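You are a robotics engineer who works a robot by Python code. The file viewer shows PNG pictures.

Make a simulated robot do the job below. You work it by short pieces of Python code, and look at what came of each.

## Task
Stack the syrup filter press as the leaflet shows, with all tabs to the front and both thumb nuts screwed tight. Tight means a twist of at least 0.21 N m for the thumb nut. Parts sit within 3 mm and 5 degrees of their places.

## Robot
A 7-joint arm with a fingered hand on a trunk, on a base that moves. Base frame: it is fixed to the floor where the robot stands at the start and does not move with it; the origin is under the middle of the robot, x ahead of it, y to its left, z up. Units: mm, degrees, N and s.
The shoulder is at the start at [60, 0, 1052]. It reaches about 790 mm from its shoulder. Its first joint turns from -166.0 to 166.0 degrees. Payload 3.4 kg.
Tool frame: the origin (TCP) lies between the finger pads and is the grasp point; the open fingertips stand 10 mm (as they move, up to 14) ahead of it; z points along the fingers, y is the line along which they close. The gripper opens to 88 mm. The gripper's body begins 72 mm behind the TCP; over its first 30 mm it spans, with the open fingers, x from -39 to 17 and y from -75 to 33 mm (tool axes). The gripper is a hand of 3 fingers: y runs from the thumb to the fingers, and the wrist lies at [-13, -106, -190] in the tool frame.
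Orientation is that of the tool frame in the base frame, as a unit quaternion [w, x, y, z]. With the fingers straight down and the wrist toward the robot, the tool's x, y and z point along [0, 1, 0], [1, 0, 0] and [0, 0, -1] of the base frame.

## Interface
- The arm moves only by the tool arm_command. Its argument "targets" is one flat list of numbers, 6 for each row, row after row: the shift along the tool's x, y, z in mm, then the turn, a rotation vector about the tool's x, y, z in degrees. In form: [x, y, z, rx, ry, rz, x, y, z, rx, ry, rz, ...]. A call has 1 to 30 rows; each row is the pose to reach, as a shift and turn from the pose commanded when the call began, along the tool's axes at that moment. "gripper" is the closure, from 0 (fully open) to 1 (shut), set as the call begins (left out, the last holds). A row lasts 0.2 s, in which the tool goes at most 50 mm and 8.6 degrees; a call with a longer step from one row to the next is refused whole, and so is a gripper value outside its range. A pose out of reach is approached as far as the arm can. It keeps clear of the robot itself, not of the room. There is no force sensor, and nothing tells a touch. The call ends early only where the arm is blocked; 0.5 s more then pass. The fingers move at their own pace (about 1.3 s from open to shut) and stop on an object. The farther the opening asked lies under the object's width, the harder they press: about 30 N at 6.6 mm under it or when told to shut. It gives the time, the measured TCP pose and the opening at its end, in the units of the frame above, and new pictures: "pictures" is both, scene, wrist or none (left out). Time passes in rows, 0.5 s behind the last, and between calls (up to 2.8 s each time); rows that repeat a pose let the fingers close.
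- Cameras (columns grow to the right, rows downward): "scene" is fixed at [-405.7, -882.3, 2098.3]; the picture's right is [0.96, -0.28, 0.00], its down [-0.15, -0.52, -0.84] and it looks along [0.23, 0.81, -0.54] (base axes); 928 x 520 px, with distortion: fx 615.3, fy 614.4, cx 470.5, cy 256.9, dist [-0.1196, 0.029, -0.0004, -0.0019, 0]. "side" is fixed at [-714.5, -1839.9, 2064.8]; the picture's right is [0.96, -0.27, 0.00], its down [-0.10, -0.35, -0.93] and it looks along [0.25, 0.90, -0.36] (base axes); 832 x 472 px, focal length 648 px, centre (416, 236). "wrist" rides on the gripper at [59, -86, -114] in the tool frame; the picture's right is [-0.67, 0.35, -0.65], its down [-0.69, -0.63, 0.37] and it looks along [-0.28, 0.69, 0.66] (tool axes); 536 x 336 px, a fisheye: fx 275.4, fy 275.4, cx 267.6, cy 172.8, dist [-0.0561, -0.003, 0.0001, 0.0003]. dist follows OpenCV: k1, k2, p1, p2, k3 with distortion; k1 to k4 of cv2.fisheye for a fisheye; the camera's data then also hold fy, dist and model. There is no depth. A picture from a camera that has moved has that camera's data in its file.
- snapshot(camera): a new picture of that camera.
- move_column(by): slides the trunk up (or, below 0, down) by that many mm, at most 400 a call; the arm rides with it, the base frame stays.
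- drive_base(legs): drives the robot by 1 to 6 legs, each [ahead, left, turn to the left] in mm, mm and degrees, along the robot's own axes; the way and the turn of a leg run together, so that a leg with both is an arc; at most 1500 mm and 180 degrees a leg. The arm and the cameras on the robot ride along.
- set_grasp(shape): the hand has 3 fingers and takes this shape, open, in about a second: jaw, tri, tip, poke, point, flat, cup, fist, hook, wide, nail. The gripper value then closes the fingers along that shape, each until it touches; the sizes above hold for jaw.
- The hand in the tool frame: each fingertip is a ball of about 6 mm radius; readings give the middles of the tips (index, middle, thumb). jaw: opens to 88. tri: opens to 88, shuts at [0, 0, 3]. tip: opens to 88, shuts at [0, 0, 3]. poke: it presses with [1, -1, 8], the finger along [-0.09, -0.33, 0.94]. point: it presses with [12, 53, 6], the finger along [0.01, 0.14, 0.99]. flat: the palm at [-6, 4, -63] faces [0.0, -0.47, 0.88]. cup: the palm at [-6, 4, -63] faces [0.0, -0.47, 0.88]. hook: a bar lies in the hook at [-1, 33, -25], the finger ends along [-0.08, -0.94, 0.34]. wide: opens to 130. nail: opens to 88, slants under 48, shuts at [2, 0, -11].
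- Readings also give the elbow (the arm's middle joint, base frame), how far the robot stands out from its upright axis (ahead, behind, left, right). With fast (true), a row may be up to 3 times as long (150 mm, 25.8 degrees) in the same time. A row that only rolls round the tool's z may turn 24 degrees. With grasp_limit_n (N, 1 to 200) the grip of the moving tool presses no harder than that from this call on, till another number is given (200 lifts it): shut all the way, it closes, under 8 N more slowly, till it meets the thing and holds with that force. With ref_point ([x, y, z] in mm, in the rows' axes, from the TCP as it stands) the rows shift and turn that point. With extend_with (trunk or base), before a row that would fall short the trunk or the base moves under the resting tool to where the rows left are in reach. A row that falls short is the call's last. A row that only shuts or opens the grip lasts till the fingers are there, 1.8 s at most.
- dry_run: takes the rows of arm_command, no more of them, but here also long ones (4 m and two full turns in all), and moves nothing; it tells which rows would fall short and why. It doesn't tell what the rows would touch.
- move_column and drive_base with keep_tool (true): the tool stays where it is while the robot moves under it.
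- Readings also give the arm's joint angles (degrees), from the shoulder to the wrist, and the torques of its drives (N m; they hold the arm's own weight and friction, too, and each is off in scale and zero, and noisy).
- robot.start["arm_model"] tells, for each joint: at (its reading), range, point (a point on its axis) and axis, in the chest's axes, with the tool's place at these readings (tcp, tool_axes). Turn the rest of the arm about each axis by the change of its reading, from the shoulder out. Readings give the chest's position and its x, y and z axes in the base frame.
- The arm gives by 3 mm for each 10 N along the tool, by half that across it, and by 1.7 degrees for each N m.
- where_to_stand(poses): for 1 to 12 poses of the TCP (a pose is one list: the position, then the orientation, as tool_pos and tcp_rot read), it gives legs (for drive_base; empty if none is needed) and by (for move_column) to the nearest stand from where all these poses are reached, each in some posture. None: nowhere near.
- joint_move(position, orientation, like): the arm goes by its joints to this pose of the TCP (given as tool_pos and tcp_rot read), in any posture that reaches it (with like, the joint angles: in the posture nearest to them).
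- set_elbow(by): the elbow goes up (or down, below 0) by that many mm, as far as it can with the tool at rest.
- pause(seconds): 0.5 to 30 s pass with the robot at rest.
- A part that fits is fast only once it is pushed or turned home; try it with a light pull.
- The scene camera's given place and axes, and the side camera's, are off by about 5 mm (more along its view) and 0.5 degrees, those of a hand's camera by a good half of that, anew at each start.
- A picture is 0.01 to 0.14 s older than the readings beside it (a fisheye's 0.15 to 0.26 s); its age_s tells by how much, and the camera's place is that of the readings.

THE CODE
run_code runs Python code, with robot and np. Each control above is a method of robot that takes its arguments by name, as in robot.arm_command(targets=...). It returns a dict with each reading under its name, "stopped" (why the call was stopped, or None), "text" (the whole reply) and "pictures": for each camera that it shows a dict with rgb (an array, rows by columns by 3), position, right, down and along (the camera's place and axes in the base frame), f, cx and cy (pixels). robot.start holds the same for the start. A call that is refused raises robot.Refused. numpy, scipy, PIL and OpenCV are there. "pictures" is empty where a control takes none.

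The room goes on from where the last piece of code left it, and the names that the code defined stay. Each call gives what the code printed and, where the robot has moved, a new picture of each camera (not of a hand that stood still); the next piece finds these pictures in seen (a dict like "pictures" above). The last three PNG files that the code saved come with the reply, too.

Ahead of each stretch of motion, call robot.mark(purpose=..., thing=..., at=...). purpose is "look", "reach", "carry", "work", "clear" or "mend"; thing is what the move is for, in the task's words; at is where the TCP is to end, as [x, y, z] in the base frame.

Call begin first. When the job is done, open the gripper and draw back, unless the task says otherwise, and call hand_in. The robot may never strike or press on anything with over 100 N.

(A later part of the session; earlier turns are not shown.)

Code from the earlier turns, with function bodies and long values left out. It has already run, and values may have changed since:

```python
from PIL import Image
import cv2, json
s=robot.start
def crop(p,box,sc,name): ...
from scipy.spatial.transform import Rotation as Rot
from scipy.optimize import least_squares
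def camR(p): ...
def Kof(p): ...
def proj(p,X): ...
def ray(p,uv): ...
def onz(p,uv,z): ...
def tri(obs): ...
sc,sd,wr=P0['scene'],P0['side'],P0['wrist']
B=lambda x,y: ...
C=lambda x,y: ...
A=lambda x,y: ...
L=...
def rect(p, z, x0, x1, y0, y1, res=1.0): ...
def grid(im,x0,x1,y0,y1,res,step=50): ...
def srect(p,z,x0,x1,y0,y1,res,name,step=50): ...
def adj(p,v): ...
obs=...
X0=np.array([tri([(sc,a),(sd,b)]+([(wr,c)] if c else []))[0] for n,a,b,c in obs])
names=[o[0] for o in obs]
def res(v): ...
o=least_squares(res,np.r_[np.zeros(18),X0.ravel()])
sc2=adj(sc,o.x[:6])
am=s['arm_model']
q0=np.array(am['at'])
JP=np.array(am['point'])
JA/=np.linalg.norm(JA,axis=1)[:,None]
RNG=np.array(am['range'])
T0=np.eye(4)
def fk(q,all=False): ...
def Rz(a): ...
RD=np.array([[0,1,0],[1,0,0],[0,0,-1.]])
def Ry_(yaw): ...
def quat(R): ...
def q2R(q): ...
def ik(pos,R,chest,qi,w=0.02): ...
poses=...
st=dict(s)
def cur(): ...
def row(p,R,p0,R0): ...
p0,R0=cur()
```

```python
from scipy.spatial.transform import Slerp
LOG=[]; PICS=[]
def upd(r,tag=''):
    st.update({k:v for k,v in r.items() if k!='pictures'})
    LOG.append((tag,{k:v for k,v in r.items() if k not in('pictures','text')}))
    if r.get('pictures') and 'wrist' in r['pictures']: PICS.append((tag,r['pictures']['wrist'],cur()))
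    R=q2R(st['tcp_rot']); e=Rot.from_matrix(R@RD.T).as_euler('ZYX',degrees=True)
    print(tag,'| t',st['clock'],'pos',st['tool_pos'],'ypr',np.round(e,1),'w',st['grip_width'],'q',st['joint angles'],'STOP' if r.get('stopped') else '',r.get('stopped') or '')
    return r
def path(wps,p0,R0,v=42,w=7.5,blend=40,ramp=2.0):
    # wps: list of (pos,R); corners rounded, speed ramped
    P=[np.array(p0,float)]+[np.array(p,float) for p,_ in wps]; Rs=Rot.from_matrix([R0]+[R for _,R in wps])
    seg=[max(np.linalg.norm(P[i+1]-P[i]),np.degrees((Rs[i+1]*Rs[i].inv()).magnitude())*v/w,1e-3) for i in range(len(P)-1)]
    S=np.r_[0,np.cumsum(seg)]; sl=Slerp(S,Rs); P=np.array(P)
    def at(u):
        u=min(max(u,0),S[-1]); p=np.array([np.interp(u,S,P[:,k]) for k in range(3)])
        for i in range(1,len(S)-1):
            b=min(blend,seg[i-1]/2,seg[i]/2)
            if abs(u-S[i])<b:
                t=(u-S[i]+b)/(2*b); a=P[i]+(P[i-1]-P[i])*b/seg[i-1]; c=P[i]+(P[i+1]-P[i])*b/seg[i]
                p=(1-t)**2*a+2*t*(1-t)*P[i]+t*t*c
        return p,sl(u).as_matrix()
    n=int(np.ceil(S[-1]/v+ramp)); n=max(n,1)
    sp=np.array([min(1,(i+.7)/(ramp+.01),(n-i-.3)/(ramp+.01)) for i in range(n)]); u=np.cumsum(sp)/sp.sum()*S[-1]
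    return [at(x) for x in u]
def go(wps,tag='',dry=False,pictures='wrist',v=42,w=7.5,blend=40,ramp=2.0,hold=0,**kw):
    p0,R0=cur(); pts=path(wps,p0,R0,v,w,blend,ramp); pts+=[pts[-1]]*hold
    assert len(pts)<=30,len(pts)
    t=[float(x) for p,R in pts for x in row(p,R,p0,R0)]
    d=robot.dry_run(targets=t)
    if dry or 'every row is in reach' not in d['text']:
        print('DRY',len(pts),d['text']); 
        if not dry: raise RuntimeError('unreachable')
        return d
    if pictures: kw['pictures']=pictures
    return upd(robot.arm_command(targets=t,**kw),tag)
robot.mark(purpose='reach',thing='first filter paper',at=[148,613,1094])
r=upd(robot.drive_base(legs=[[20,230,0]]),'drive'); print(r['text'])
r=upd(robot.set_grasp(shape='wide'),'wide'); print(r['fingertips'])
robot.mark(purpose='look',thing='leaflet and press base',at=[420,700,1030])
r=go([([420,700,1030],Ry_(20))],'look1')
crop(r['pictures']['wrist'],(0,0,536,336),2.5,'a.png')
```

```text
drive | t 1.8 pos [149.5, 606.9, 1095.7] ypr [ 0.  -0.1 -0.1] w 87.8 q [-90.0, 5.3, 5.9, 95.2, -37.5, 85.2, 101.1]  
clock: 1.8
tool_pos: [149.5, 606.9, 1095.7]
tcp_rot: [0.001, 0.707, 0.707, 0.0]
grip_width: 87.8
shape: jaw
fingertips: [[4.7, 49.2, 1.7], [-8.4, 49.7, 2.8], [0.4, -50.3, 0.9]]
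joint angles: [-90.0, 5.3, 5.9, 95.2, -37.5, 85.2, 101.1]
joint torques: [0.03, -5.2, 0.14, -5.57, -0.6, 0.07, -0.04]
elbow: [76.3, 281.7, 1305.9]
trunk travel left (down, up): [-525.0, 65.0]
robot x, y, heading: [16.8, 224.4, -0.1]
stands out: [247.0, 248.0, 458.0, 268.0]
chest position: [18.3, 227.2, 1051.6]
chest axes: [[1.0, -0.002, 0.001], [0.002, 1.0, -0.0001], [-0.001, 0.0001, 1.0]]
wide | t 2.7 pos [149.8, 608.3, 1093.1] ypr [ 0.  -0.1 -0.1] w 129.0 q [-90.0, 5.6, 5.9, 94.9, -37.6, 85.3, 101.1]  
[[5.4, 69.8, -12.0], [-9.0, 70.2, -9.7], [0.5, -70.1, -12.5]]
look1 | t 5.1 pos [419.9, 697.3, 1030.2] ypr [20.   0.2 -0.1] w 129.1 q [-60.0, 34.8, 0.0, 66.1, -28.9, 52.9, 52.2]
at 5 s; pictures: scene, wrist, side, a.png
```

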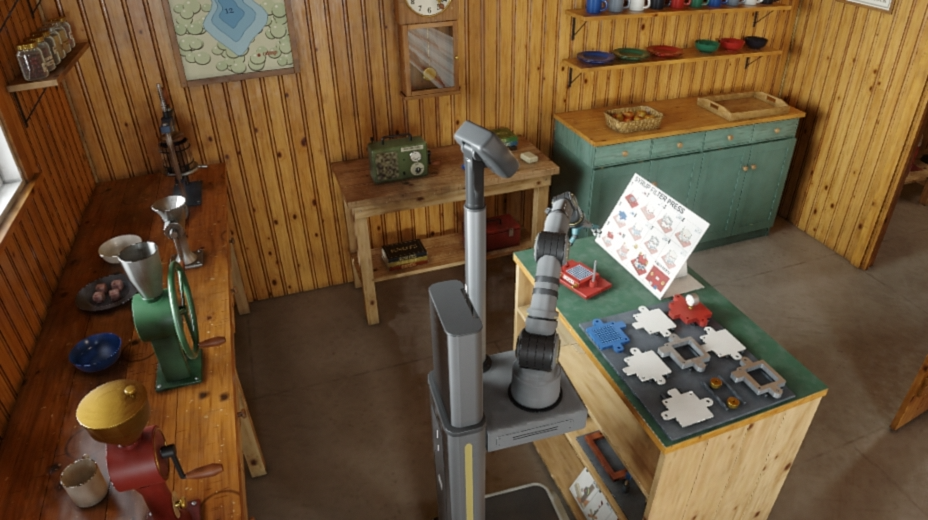

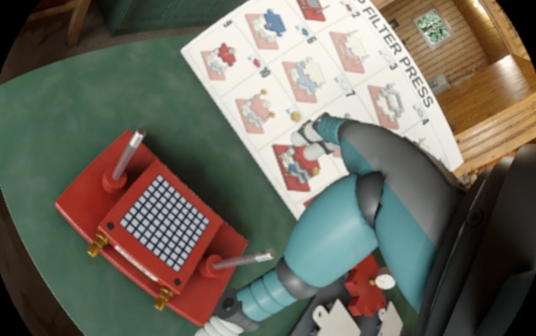

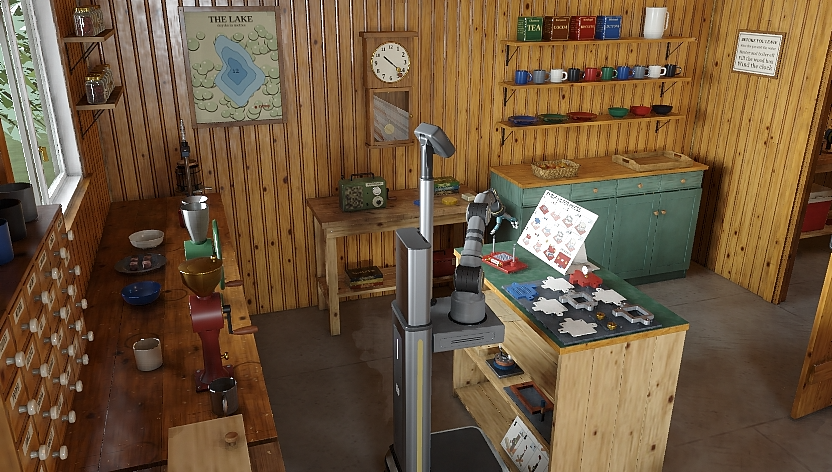

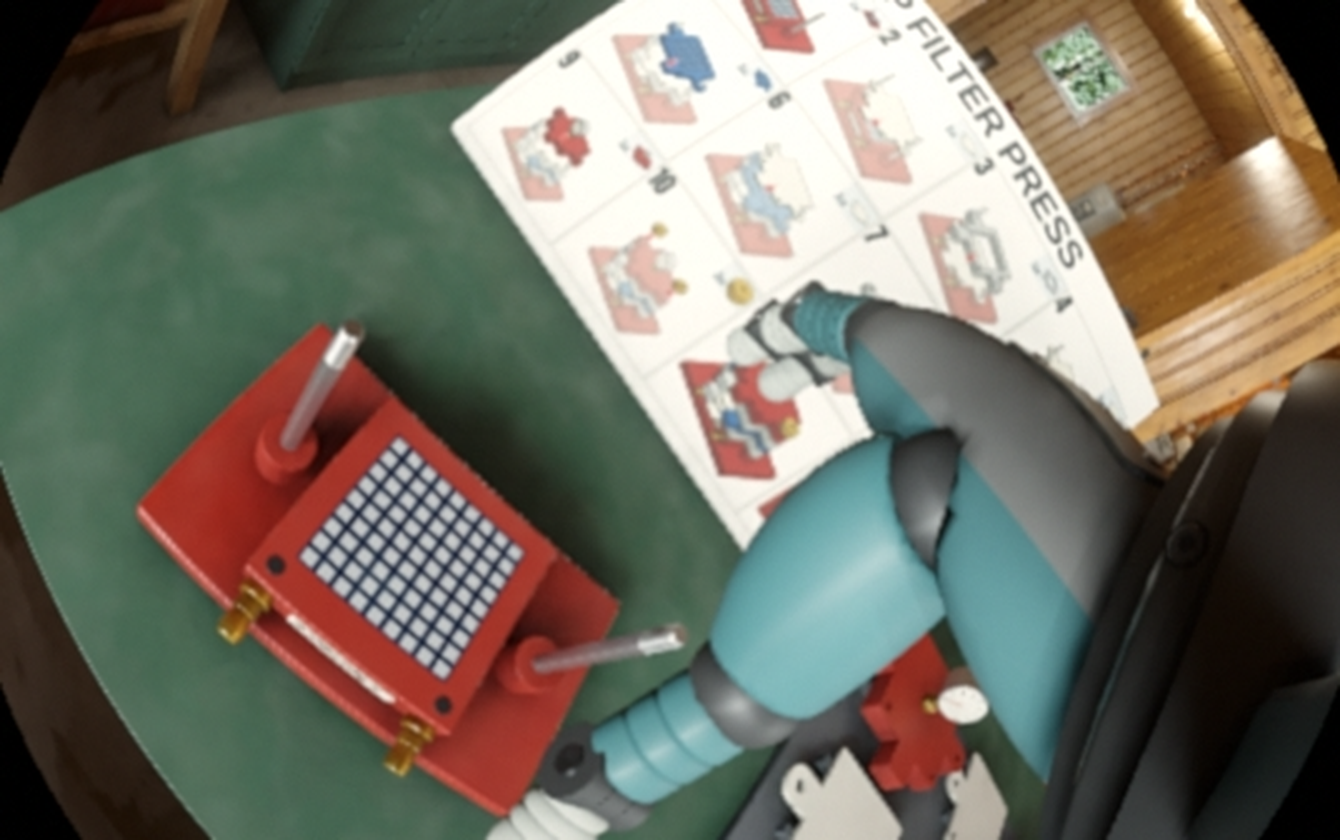

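```python
def snapavg(cam,n=4):
    ps=[robot.snapshot(camera=cam)['pictures'][cam] for i in range(n)]
    p=dict(ps[-1]); p['rgb']=np.clip(np.mean([q['rgb'].astype(float) for q in ps],0),0,255).astype(np.uint8)
    print('noise',np.std(ps[0]['rgb'].astype(float)-ps[-1]['rgb']),[q['position'] for q in ps],[q['along'] for q in ps]); return p
w1=snapavg('wrist'); print(st['clock'],PICS[-1][1]['position'],PICS[-1][1]['along'])
D=lambda x,y:((x+.5)/2.5-.5,(y+.5)/2.5-.5)
a_=lambda x,y:(580+(x+.5)/7-.5,160+(y+.5)/7-.5)
BL=tri([(sc2,a_(105,565)),(w1,D(452,125))]); TR=tri([(sc2,a_(910,450)),(w1,D(1158,404))]); print(BL,TR)
BL=BL[0];TR=TR[0];BR=onz(sc2,a_(565,980),BL[2])[0]; print(BR)
def rectq(p,O,U,V,W,H):
    u,v=np.meshgrid(np.linspace(0,1,W),np.linspace(0,1,H)); X=O+u.reshape(-1,1)*U+v.reshape(-1,1)*V
    uv=proj(p,X).reshape(H,W,2).astype(np.float32); return cv2.remap(p['rgb'],uv[...,0],uv[...,1],cv2.INTER_CUBIC)
TL=BL+TR-BR
im=rectq(w1,TL,TR-TL,BL-TL,1300,1000); im=(np.clip(im/255.,0,1)**2.2*255).astype(np.uint8); Image.fromarray(im).save('a.png')
scA=snapavg('scene',6); scA={**sc2,'rgb':scA['rgb']}
im=rectq(scA,TL,TR-TL,BL-TL,1300,1000); im=(np.clip(im/255.,0,1)**3*255).astype(np.uint8); Image.fromarray(im).save('b.png')
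crop(w1,(40,110,300,336),5,'c.png')
```

```text
noise 7.209304127022786 [array([ 318.5,  723.1, 1144.3]), array([ 318.5,  723.1, 1144.3]), array([ 318.5,  723.1, 1144.3]), array([ 318.5,  723.1, 1144.3])] [array([ 0.75, -0.03, -0.66]), array([ 0.75, -0.03, -0.66]), array([ 0.75, -0.03, -0.66]), array([ 0.75, -0.03, -0.66])]
5.1 [ 318.5  723.1 1144.3] [ 0.75 -0.03 -0.66]
(array([606.15, 954.54, 864.02]), [[-0.1, -0.0], [-0.0, 0.2]]) (array([ 800.96,  553.63, 1124.2 ]), [[-0.1, -0.0], [0.0, 0.1]])
[651.17 534.75 864.02]
noise 1.098062063617849 [array([-405.7, -882.3, 2098.3]), array([-405.7, -882.3, 2098.3]), array([-405.7, -882.3, 2098.3]), array([-405.7, -882.3, 2098.3]), array([-405.7, -882.3, 2098.3]), array([-405.7, -882.3, 2098.3])] [array([ 0.23,  0.81, -0.54]), array([ 0.23,  0.81, -0.54]), array([ 0.23,  0.81, -0.54]), array([ 0.23,  0.81, -0.54]), array([ 0.23,  0.81, -0.54]), array([ 0.23,  0.81, -0.54])]
at 5 s; pictures: a.png, b.png, c.png
```

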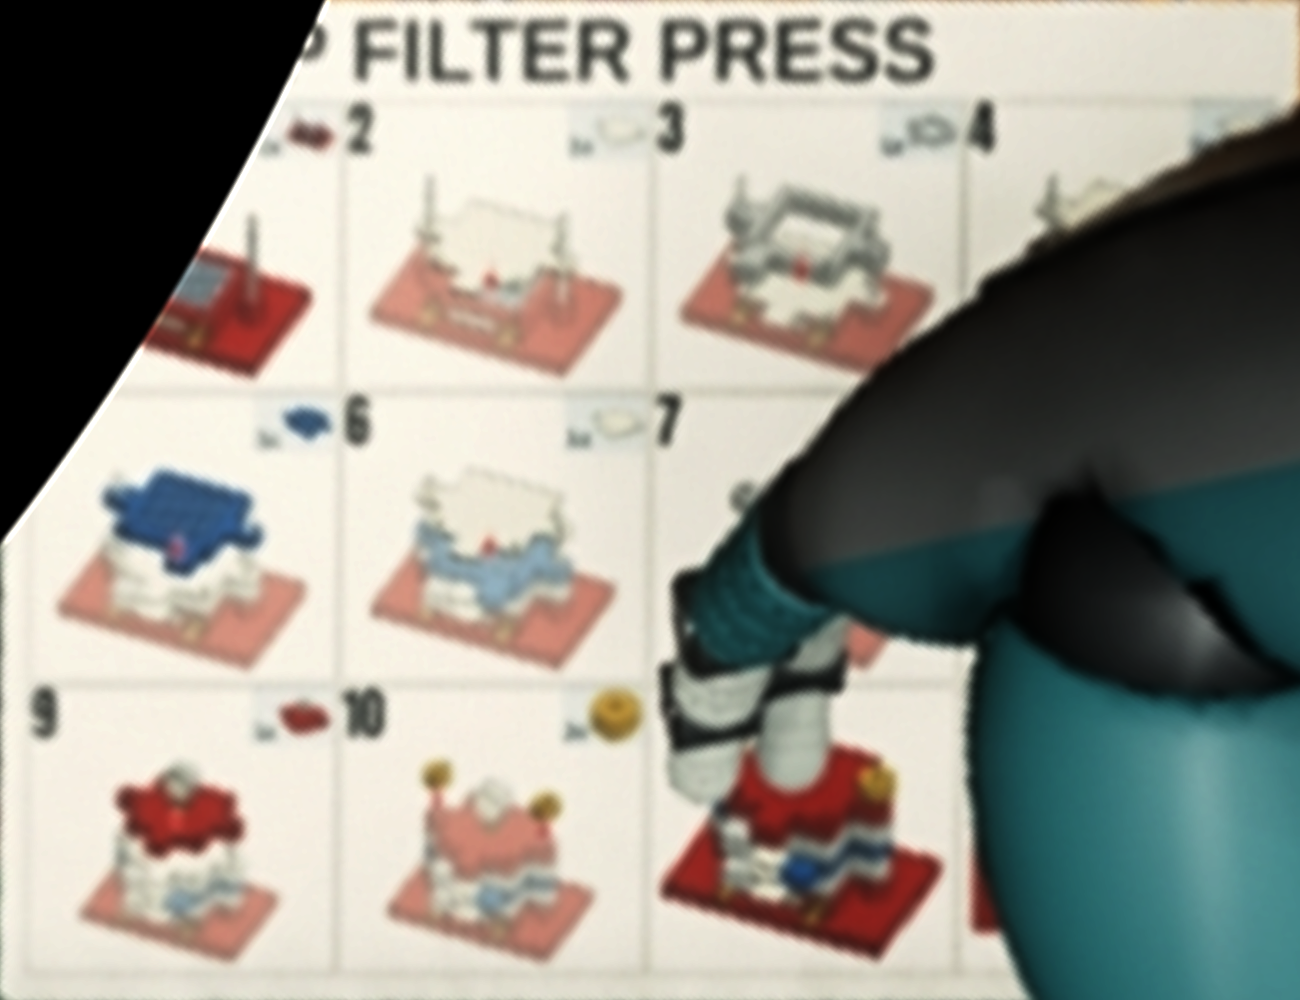

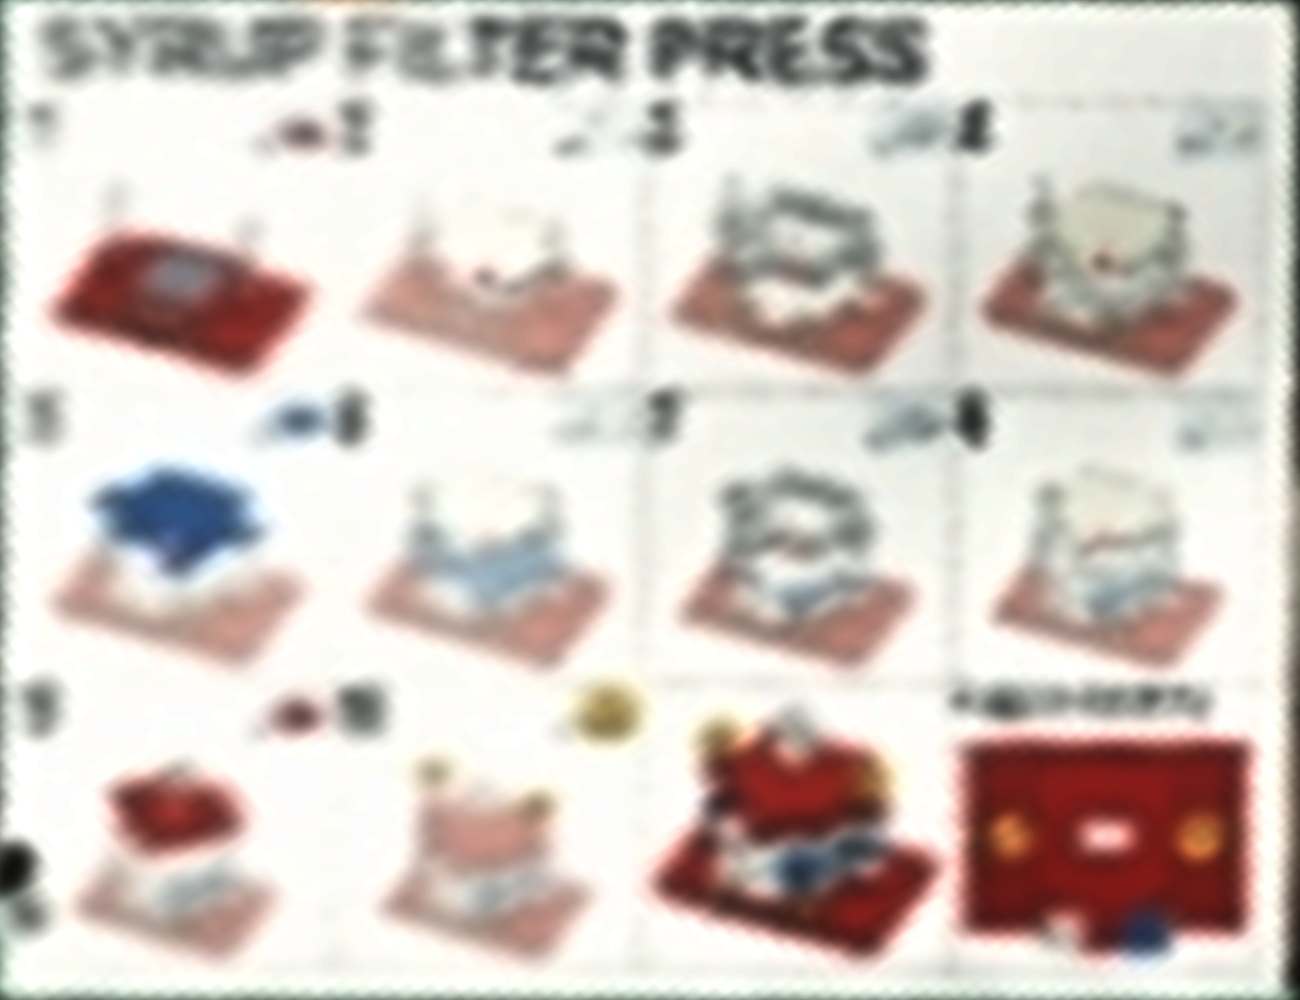

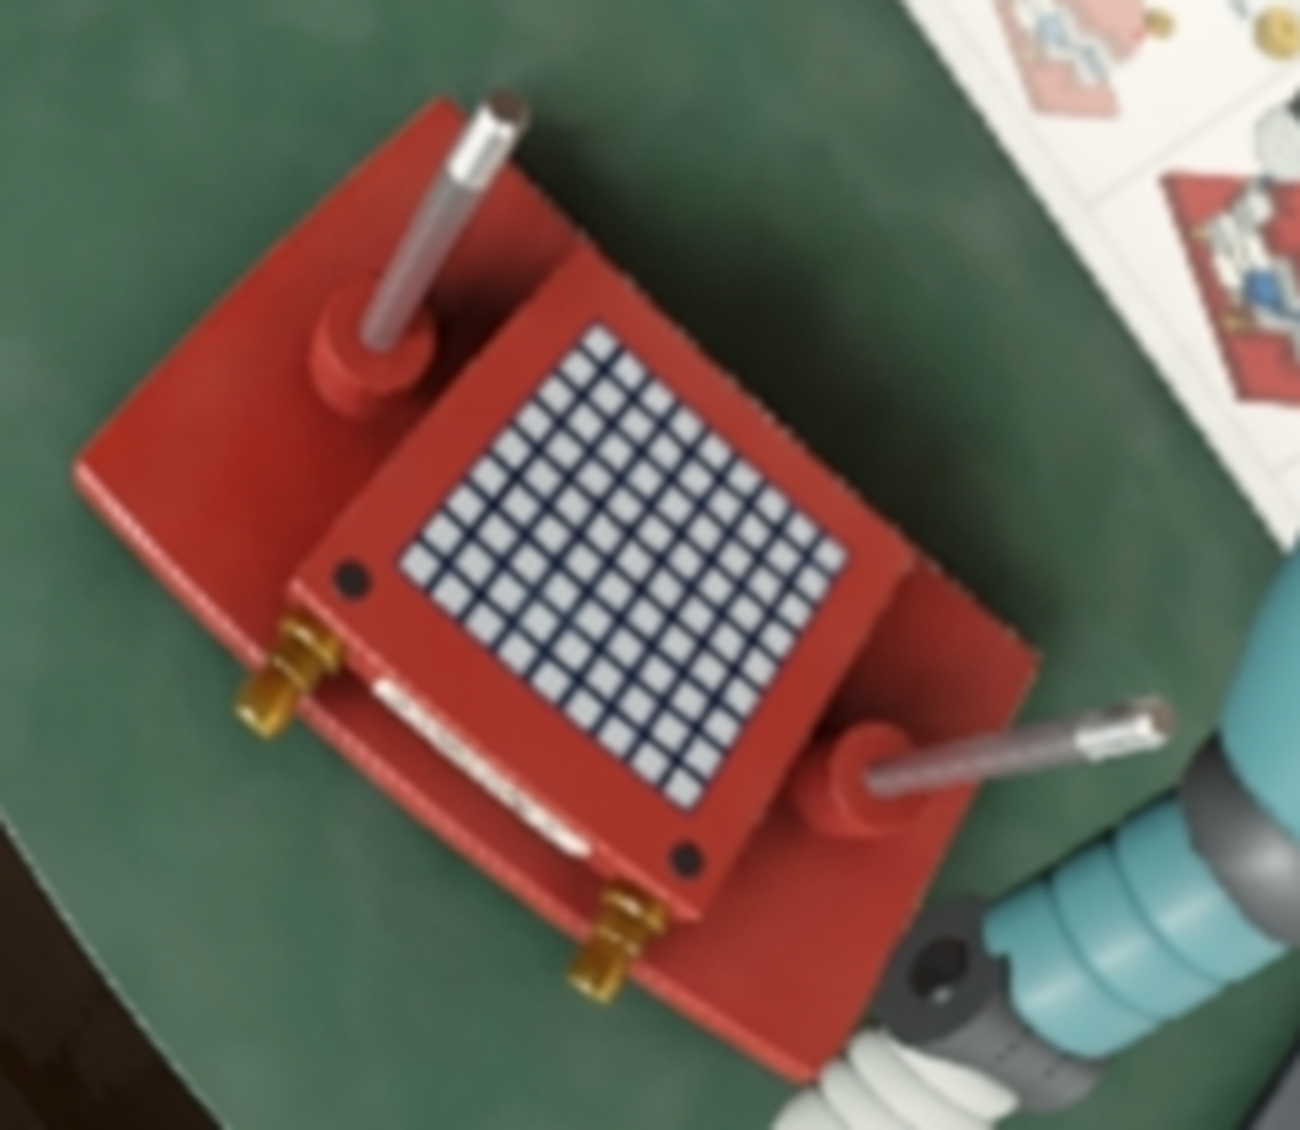

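```python
W1=w1; T1=cur()
print(onz(sc2,[B(672,399),B(790,505),B(820,517),B(950,650),B(530,428),B(645,541),B(548,266),B(652,357)],877))
robot.mark(purpose='reach',thing='first filter paper',at=[700,288,880])
r=go([([520,520,1030],Ry_(12)),([690,285,985],Ry_(4))],'preC',blend=100,gripper=0.08)
print(r['fingertips'])
W2=snapavg('wrist',3); T2=cur()
crop(W2,(0,0,536,336),2.5,'a.png')
srect(W2,877,380,820,150,560,0.4,'b.png')
```

```text
[[703.24 335.03 877.  ]
 [717.29 199.21 877.  ]
 [730.99 180.67 877.  ]
 [734.16  33.33 877.  ]
 [575.55 338.5  877.  ]
 [588.99 199.37 877.  ]
 [703.95 520.49 877.  ]
 [718.46 386.11 877.  ]]
preC | t 8.5 pos [692.8, 288.0, 986.4] ypr [3.8 0.2 0.3] w 120.1 q [-3.8, 42.3, 1.6, 62.3, -2.0, 38.6, 1.8]  
[[4.8, 65.3, -8.3], [-9.4, 66.0, -6.8], [-0.8, -66.4, -8.2]]
noise 3.6750127738357423 [array([ 602.3,  340.6, 1100.5]), array([ 602.3,  340.6, 1100.5]), array([ 602.3,  340.6, 1100.5])] [array([ 0.71, -0.23, -0.66]), array([ 0.71, -0.23, -0.66]), array([ 0.71, -0.23, -0.66])]
at 9 s; pictures: scene, wrist, side, a.png, b.png
```

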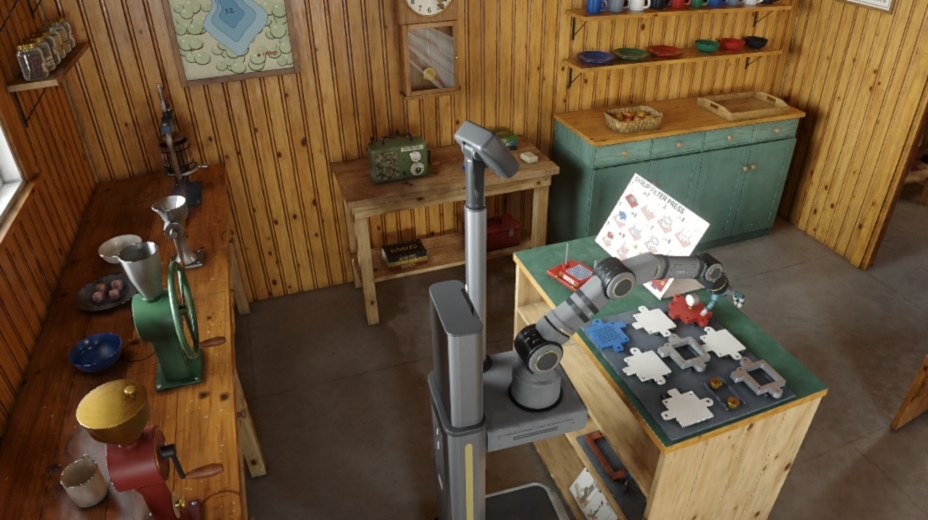

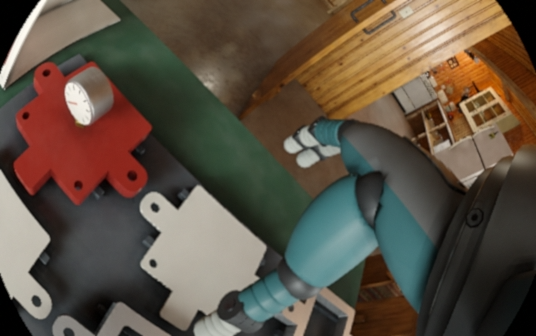

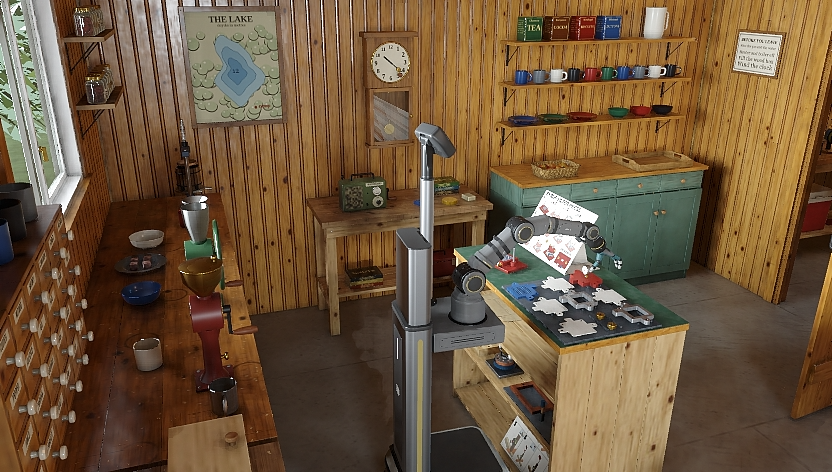

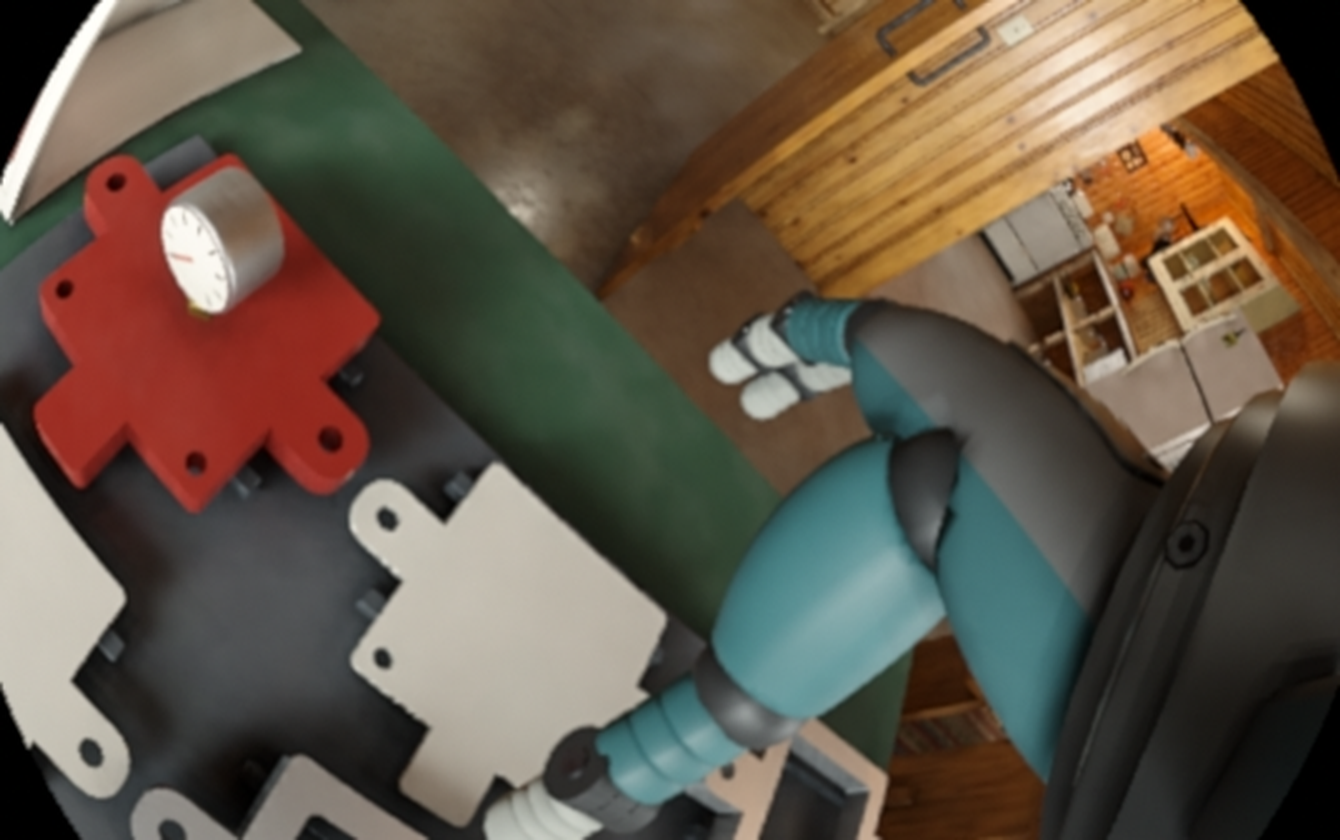

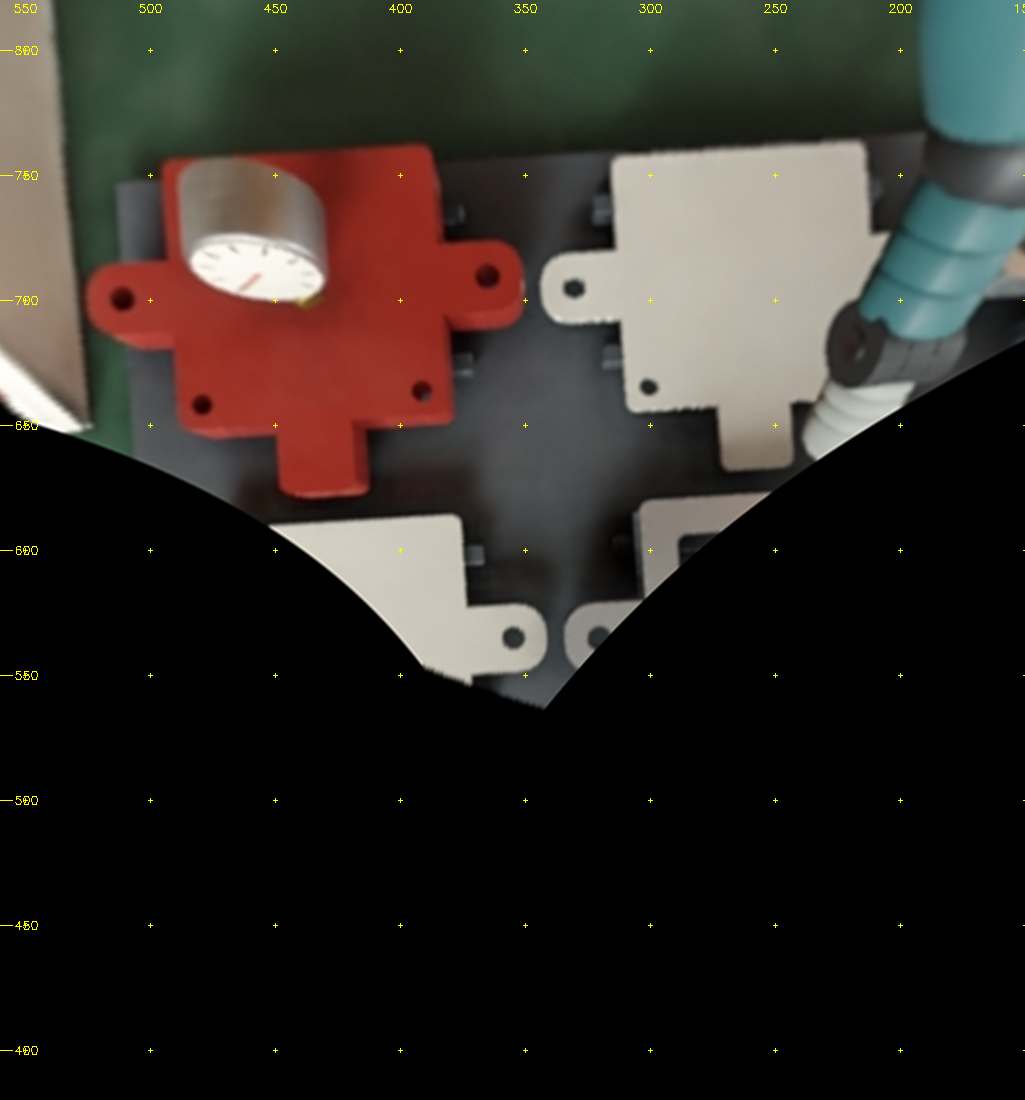

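```python
from scipy.ndimage import map_coordinates, gaussian_filter
def H(p,R): T=np.eye(4); T[:3,:3]=R; T[:3,3]=p; return T
def Hr(d): return H(np.array(d['tool_pos']),q2R(d['tcp_rot']))
inv=np.linalg.inv
lg=dict(LOG)
rel1=inv(Hr(lg['wide']))@H([420,700,1030],Ry_(20)); rel2=inv(Hr(lg['look1']))@H([690,285,985],Ry_(4))
def v2T(v): return H(v[:3],Rot.from_rotvec(np.radians(v[3:6])).as_matrix())
def T2v(T): return np.r_[T[:3,3],np.degrees(Rot.from_matrix(T[:3,:3]).as_rotvec())]
def rr(v):
    C0=Hr(lg['wide'])@v2T(v); return np.concatenate([T2v(inv(c)@Hr(lg[k]))/np.array([1.3]*3+[.15]*3) for c,k in[(C0,'drive'),(C0,'wide'),(C0@rel1,'look1'),(C0@rel1@rel2,'preC')]])
o=least_squares(rr,np.zeros(6)); print(o.x,(o.fun.reshape(-1,6)*np.array([1.3]*3+[.15]*3)))
C0=Hr(lg['wide'])@v2T(o.x); CM1=C0@rel1; CM2=CM1@rel2; CMD=CM2.copy()
def ypr(R): return Rot.from_matrix(R@RD.T).as_euler('ZYX',degrees=True)
print(CM1[:3,3],ypr(CM1[:3,:3]),CM2[:3,3],ypr(CM2[:3,:3]))
for k in lg:
    d=lg[k]; T=H(np.array(d['chest position']),np.array(d['chest axes']).T)@fk(np.array(d['joint angles'])); print(k,T[:3,3],ypr(T[:3,:3]),d['chest position'],d['robot x, y, heading'])
def camT(p): 
    U,_,Vt=np.linalg.svd(camR(p).T); return H(p['position'],U@Vt)
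for p,T in[(wr,Hr(s)),(W1,H(*T1)),(W2,H(*T2))]: print(T2v(inv(T)@camT(p)))
HE0=v2T(np.mean([T2v(inv(T)@camT(p)) for p,T in[(wr,Hr(s)),(W1,H(*T1)),(W2,H(*T2))]],0)); HE=HE0.copy()
def wcam(p,T,he=None):
    M=T@(HE if he is None else he); q=dict(p); q['position']=M[:3,3]; q['right'],q['down'],q['along']=M[:3,0],M[:3,1],M[:3,2]; return q
# part frame: x = back, y = left, z up, origin at middle of the top face
def outline(tab=0,a=50,b=50,e=14,hd=70,hr=4.6,tw=15,tl=25,pr=3.5,pp=40,step=3,er=None):
    P=[];N=[];G=[]
    def line(p,q,n,g,m=4):
        p,q=np.array(p,float),np.array(q,float); Ln=np.linalg.norm(q-p)
        if Ln<=2*m: return
        for t in np.linspace(m/Ln,1-m/Ln,max(2,int(round(Ln0.setdefault(g,Ln)/step)))): P.append(p+(q-p)*t);N.append(n);G.append(g)
    def arc(c,r,a0,a1,n,g,sg=1):
        for t in np.radians(np.linspace(a0,a1,n,endpoint=(a1-a0)<360)): d=np.array([np.cos(t),np.sin(t)]); P.append(np.array(c)+r*d);N.append(sg*d);G.append(g)
    line((a,-b),(a,b),(1,0),'back')
    line((-a,-b),(-a,tab-tw),(-1,0),'frontR%d'%tab); line((-a,tab+tw),(-a,b),(-1,0),'frontL%d'%tab)
    line((-a-tl,tab-tw),(-a-tl,tab+tw),(-1,0),'tabE'); line((-a,tab-tw),(-a-tl,tab-tw),(0,-1),'tabR'); line((-a,tab+tw),(-a-tl,tab+tw),(0,1),'tabL')
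    for sg,nm in((1,'L'),(-1,'R')):
        line((e,sg*b),(a,sg*b),(0,sg),'sideB'+nm); line((-e,sg*b),(-a,sg*b),(0,sg),'sideF'+nm)
        line((e,sg*b),(e,sg*(hd+2)),(1,0),'earB'+nm); line((-e,sg*b),(-e,sg*(hd+2)),(-1,0),'earF'+nm)
        arc((0,sg*hd),e,0 if sg>0 else 180,180 if sg>0 else 360,14,'ear'+nm); arc((0,sg*hd),hr,0,360,14,'hole'+nm,-1); arc((-pp,sg*pp),pr,0,360,8,'port'+nm,-1)
    P=np.array(P,float);N=np.array(N,float); return np.c_[P,np.zeros(len(P))],np.c_[N,np.zeros(len(P))],np.array(G)
Ln0={}
def tf(T,X): return np.atleast_2d(X)@T[:3,:3].T+T[:3,3]
def edges(p,ch,X,N,rng=4,sign=-1,thr=6):
    u=proj(p,X); d=proj(p,X+0.3*N)-u
    t=proj(p,X+0.3*np.cross(N,[0,0,1.]))-u; n=np.c_[-t[:,1],t[:,0]]; n/=np.linalg.norm(n,axis=1)[:,None]+1e-9; n*=np.sign((n*d).sum(1))[:,None]
    ss=np.arange(-rng-1,rng+1.01,.25); S=u[:,None,:]+ss[None,:,None]*n[:,None,:]
    pr=map_coordinates(ch,[S[...,1],S[...,0]],order=3,mode='nearest'); g=(pr[:,8:]-pr[:,:-8])/2; s2=ss[4:-4]
    g=np.abs(g) if sign==0 else g*sign
    k=np.argmax(g*np.exp(-(s2/rng)**2*.4),1); ok=(k>0)&(k<len(s2)-1); k=np.clip(k,1,len(s2)-2); I=np.arange(len(k))
    wv=np.maximum(g-0.6*g[I,k][:,None],0)*(np.abs(s2[None,:]-s2[k][:,None])<1.6); off=(wv*s2).sum(1)/(wv.sum(1)+1e-9)
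    ok&=(g[I,k]>thr)&(u[:,0]>3)&(u[:,0]<ch.shape[1]-4)&(u[:,1]>3)&(u[:,1]<ch.shape[0]-4)
    return u+off[:,None]*n,n,ok
def handmask(p):
    im=p['rgb'].astype(int); teal=(im[...,2]-im[...,0]>25)&(im[...,1]-im[...,0]>25)&(abs(im[...,1]-im[...,2])<22)
    return cv2.dilate(teal.astype(np.uint8),np.ones((7,7)))>0
def show(p,pts,name,box=None,sc=4,pts2=None):
    box=box or (0,0,p['rgb'].shape[1],p['rgb'].shape[0])
    im=np.array(Image.fromarray(p['rgb']).crop(box).resize((int((box[2]-box[0])*sc),int((box[3]-box[1])*sc)),Image.BICUBIC))
    for Q,c in((pts,(255,0,255)),(pts2,(0,255,0))):
        if Q is None: continue
        for u in Q:
            if np.all(np.abs(u)<3000): cv2.circle(im,(int(round((u[0]-box[0]+.5)*sc-.5)),int(round((u[1]-box[1]+.5)*sc-.5))),2,c,-1)
    Image.fromarray(im).save(name)
def PT(x,y,z,yaw,rx=0,ry=0): return H([x,y,z],Rz(yaw)@Rot.from_rotvec(np.radians([rx,ry,0])).as_matrix())
p=wcam(W2,CM2); ch=p['rgb'].astype(float)[...,0]; hm=handmask(p)
v=np.array([709,261,877,3.5,0,0, 50,14,70,4.6,15,25,3.5,40.])
def mdl(v):
    X,N,G=outline(0,v[6],50,*v[7:]); T=PT(*v[:6]); return tf(T,X),N@T[:3,:3].T,G
for it in range(4):
    X,N,G=mdl(v); e,n,ok=edges(p,ch,X,N,rng=4 if it<2 else 2,thr=12)
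    ok&=~np.isin(G,['frontR0','earR','holeR','portR','earFR','sideFR','earBR','tabR'])
    o=least_squares(lambda v:np.r_[((proj(p,mdl(v)[0])-e)*n).sum(1)[ok]],v,loss='soft_l1',f_scale=.3); v=o.x
print(v,np.std(o.fun))
tips=tf(CM2,np.array(st['fingertips']))
show(p,proj(p,mdl(v)[0]),'a.png',(100,110,360,336),5,proj(p,tips))
```

```text
[-1.01  0.66 -1.49  0.07 -0.04 -0.03] [[-0.4  -0.95 -1.11 -0.07  0.04  0.03]
 [ 1.01 -0.65  1.49 -0.07  0.04  0.03]
 [-1.46 -1.2   0.89  0.11 -0.12 -0.02]
 [ 1.02  2.31 -1.27  0.22  0.19  0.17]]
[ 420.53  699.08 1031.09] [20.03  0.08 -0.02] [690.56 286.83 985.12] [ 3.98 -0.07  0.14]
drive [ 150.43  606.46 1095.93] [-0.15 -0.03  0.1 ] [18.3, 227.2, 1051.6] [16.8, 224.4, -0.1]
wide [ 151.23  607.23 1095.79] [-0.19 -0.12 -0.03] [18.8, 226.9, 1052.0] [16.9, 224.2, -0.1]
look1 [ 420.16  695.98 1031.23] [19.96  0.13 -0.02] [19.3, 227.1, 1052.0] [16.9, 224.2, -0.1]
preC [693.15 285.91 985.5 ] [3.93 0.23 0.25] [20.0, 225.7, 1051.4] [16.9, 224.2, -0.1]
[  60.24  -85.14 -114.71  -41.42   46.85  130.81]
[  58.73  -86.79 -113.95  -41.59   46.99  130.92]
[  59.15  -87.11 -113.53  -41.66   46.99  130.61]
Traceback (most recent call last):
  File "code10", line 72, in <module>
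    o=least_squares(lambda v:np.r_[((proj(p,mdl(v)[0])-e)*n).sum(1)[ok]],v,loss='soft_l1',f_scale=.3); v=o.x
  File "code10", line 72, in <lambda>
    o=least_squares(lambda v:np.r_[((proj(p,mdl(v)[0])-e)*n).sum(1)[ok]],v,loss='soft_l1',f_scale=.3); v=o.x
                                     ~~~~~~~~~~~~~~~~~^~
ValueError: operands could not be broadcast together with shapes (193,2) (231,2)
at 9 s; pictures: none, as the robot has not moved
```

```python
def outline(tab=0,a=50,b=50,e=14,hd=70,hr=4.6,tw=15,tl=25,pr=3.5,pp=40,er=None):
    P=[];N=[];G=[]
    def line(p,q,n,g,k,m=4):
        p,q=np.array(p,float),np.array(q,float); Ln=max(np.linalg.norm(q-p),1e-3)
        if k==0: return
        for t in np.linspace(m/Ln,1-m/Ln,k): P.append(p+(q-p)*t);N.append(n);G.append(g)
    def arc(c,r,a0,a1,n,g,sg=1):
        for t in np.radians(np.linspace(a0,a1,n,endpoint=(a1-a0)<360)): d=np.array([np.cos(t),np.sin(t)]); P.append(np.array(c)+r*d);N.append(sg*d);G.append(g)
    line((a,-b),(a,b),(1,0),'back',28)
    kk=(9,9) if abs(tab)<5 else ((18,0) if tab>0 else (0,18))
    line((-a,-b),(-a,tab-tw),(-1,0),'frontR',kk[0]); line((-a,tab+tw),(-a,b),(-1,0),'frontL',kk[1])
    line((-a-tl,tab-tw),(-a-tl,tab+tw),(-1,0),'tabE',7); line((-a,tab-tw),(-a-tl,tab-tw),(0,-1),'tabR',6); line((-a,tab+tw),(-a-tl,tab+tw),(0,1),'tabL',6)
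    for sg,nm in((1,'L'),(-1,'R')):
        line((e,sg*b),(a,sg*b),(0,sg),'sideB'+nm,9); line((-e,sg*b),(-a,sg*b),(0,sg),'sideF'+nm,9)
        line((e,sg*b),(e,sg*(hd+2)),(1,0),'earB'+nm,5); line((-e,sg*b),(-e,sg*(hd+2)),(-1,0),'earF'+nm,5)
        arc((0,sg*hd),e,0 if sg>0 else 180,180 if sg>0 else 360,14,'ear'+nm); arc((0,sg*hd),hr,0,360,14,'hole'+nm,-1); arc((-pp,sg*pp),pr,0,360,8,'port'+nm,-1)
    P=np.array(P,float);N=np.array(N,float); return np.c_[P,np.zeros(len(P))],np.c_[N,np.zeros(len(P))],np.array(G)
HE0[:3,3]=[59.2,-86.2,-114.0]; HE=HE0.copy()
p=wcam(W2,CM2)
v=np.array([709,261,877,3.5,0,0, 50,14,70,4.6,15,25,3.5,40.]); v0=v.copy()
for it in range(5):
    X,N,G=mdl(v); e,n,ok=edges(p,ch,X,N,rng=4 if it<2 else 2,thr=12)
    ok&=~np.isin(G,['frontR','earR','holeR','portR','earFR','sideFR','earBR','tabR'])
    o=least_squares(lambda v:np.r_[((proj(p,mdl(v)[0])-e)*n).sum(1)[ok],(v-v0)*.05],v,loss='soft_l1',f_scale=.3); v=o.x
print(v,np.std(o.fun))
tips=tf(CM2,np.array(st['fingertips']))
show(p,proj(p,mdl(v)[0]),'a.png',(100,110,360,336),5,proj(p,tips))
```

```text
[706.07 262.43 880.28   3.94   0.08  -1.36  49.96  13.89  67.34   3.86  13.93  25.47   3.17  40.55] 0.2105706449932768
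at 9 s; pictures: a.png
```

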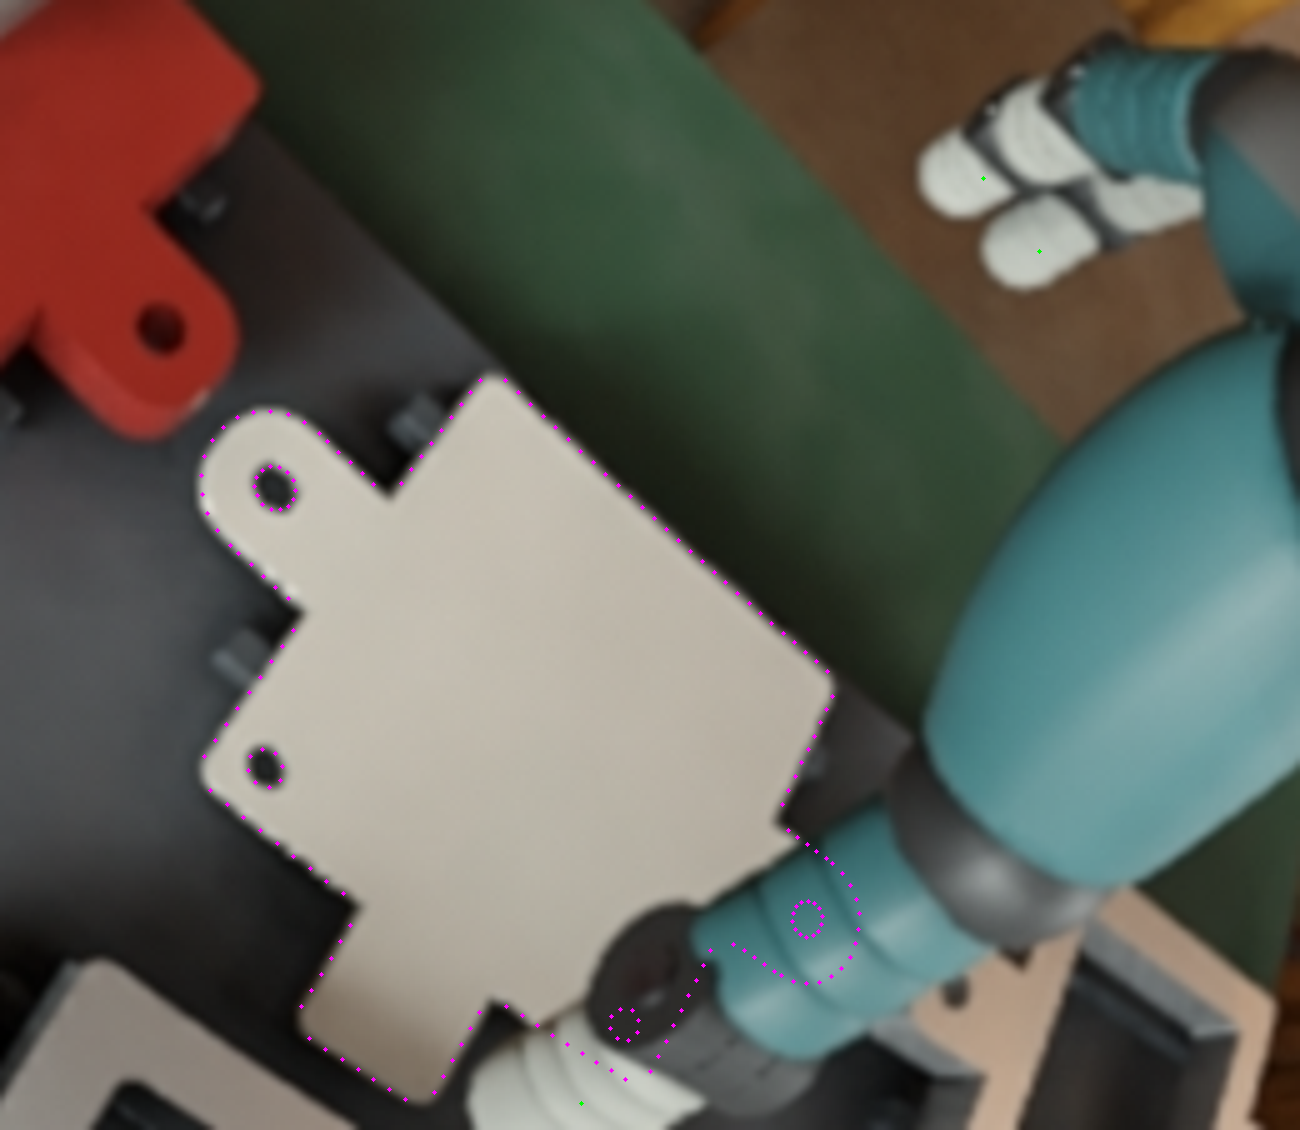

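```python
I4=np.eye(4)
def tipobs(p,tip,a0,a1,he,rad=6.2,rng=5):
    q=wcam(p,I4,he); c=np.array(tip)-q['position']; d=c/np.linalg.norm(c)
    ex=q['right']-d*(q['right']@d); ex/=np.linalg.norm(ex); ey=np.cross(d,ex)
    an=np.radians(np.linspace(a0,a1,15)); N=np.cos(an)[:,None]*ex+np.sin(an)[:,None]*ey
    X=np.array(tip)+rad*N; u=proj(q,X); n=proj(q,X+.3*N)-u; n/=np.linalg.norm(n,axis=1)[:,None]
    ch=p['rgb'].astype(float)[...,2]; ss=np.arange(-rng-1,rng+1.01,.25); S=u[:,None,:]+ss[None,:,None]*n[:,None,:]
    pr=map_coordinates(ch,[S[...,1],S[...,0]],order=3,mode='nearest'); g=-(pr[:,8:]-pr[:,:-8])/2; s2=ss[4:-4]; k=np.argmax(g,1)
    e=u+s2[k][:,None]*n; ok=(g.max(1)>15)&(e[:,1]<333)&(k>0)&(k<len(s2)-1)
    return e[ok]
def tipres(p,e,tip,he,rad):
    q=wcam(p,I4,he); d=ray(q,e); c=np.array(tip)-q['position']; return np.linalg.norm(np.cross(d,c),axis=1)-rad
TP=[(W2,lg['preC']['fingertips'][0],80,230),(W2,lg['preC']['fingertips'][1],70,220),(W2,lg['preC']['fingertips'][2],130,230),(wr,s['fingertips'][2],90,230),(W1,lg['wide']['fingertips'][1],80,220)]
hv=np.array([-1.6,.9,-1.6,0,0,0])
def HEv(hv): return H(HE0[:3,3]+hv[:3],Rot.from_rotvec(np.radians(hv[3:6])).as_matrix()@HE0[:3,:3])
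for it in range(3):
    E=[tipobs(p,t,a,b,HEv(hv)) for p,t,a,b in TP]
    o=least_squares(lambda x:np.r_[np.concatenate([tipres(p,e,t,HEv(x),6.2)/1.5 for (p,t,a,b),e in zip(TP,E) if len(e)]),x/np.array([2.5,2.5,2.5,.25,.25,.25])],hv,loss='soft_l1'); hv=o.x
print(hv,[ (len(e),np.round(tipres(p,e,t,HEv(hv),6.2),1)) for (p,t,a,b),e in zip(TP,E) if len(e)])
show(W2,np.concatenate(E[:3]),'a.png',(180,110,360,336),5,proj(wcam(W2,I4,HEv(hv)),lg['preC']['fingertips']))
show(wr,E[3],'b.png',(180,110,360,336),5,proj(wcam(W2,I4,HEv(hv)),s['fingertips']))
```

```text
[-3.04  1.72  0.47  0.09  0.01 -0.14] [(15, array([ 0. ,  0.2,  0.4,  0.7,  0.7,  0.9,  0.9,  1.1,  1.1,  0.9,  0.9,  0.5,  0.2, -0. , -0.4])), (15, array([ 0. ,  0. ,  0. ,  0.2,  0.4,  0.4,  0.4,  0.6,  0.6,  0.6,  0.4,  0.2, -0. , -0.4, -0.6])), (10, array([ 0.7,  0.8,  0.7,  0.5,  0.6,  0.5,  0.3,  0.1, -0.1, -0.2])), (15, array([-0.3, -0.6, -0.9, -0.9, -0.5,  0.5,  0.5,  0.3,  0.2,  0.2,  0.1, -0.1, -0.5, -0.6, -0.8])), (15, array([-0.9, -1. , -1. , -1. , -1.2, -1.2, -1.4, -1.4, -1.4, -1.4, -1.4, -1.4, -1.3, -1.1, -1.1]))]
at 9 s; pictures: a.png, b.png
```

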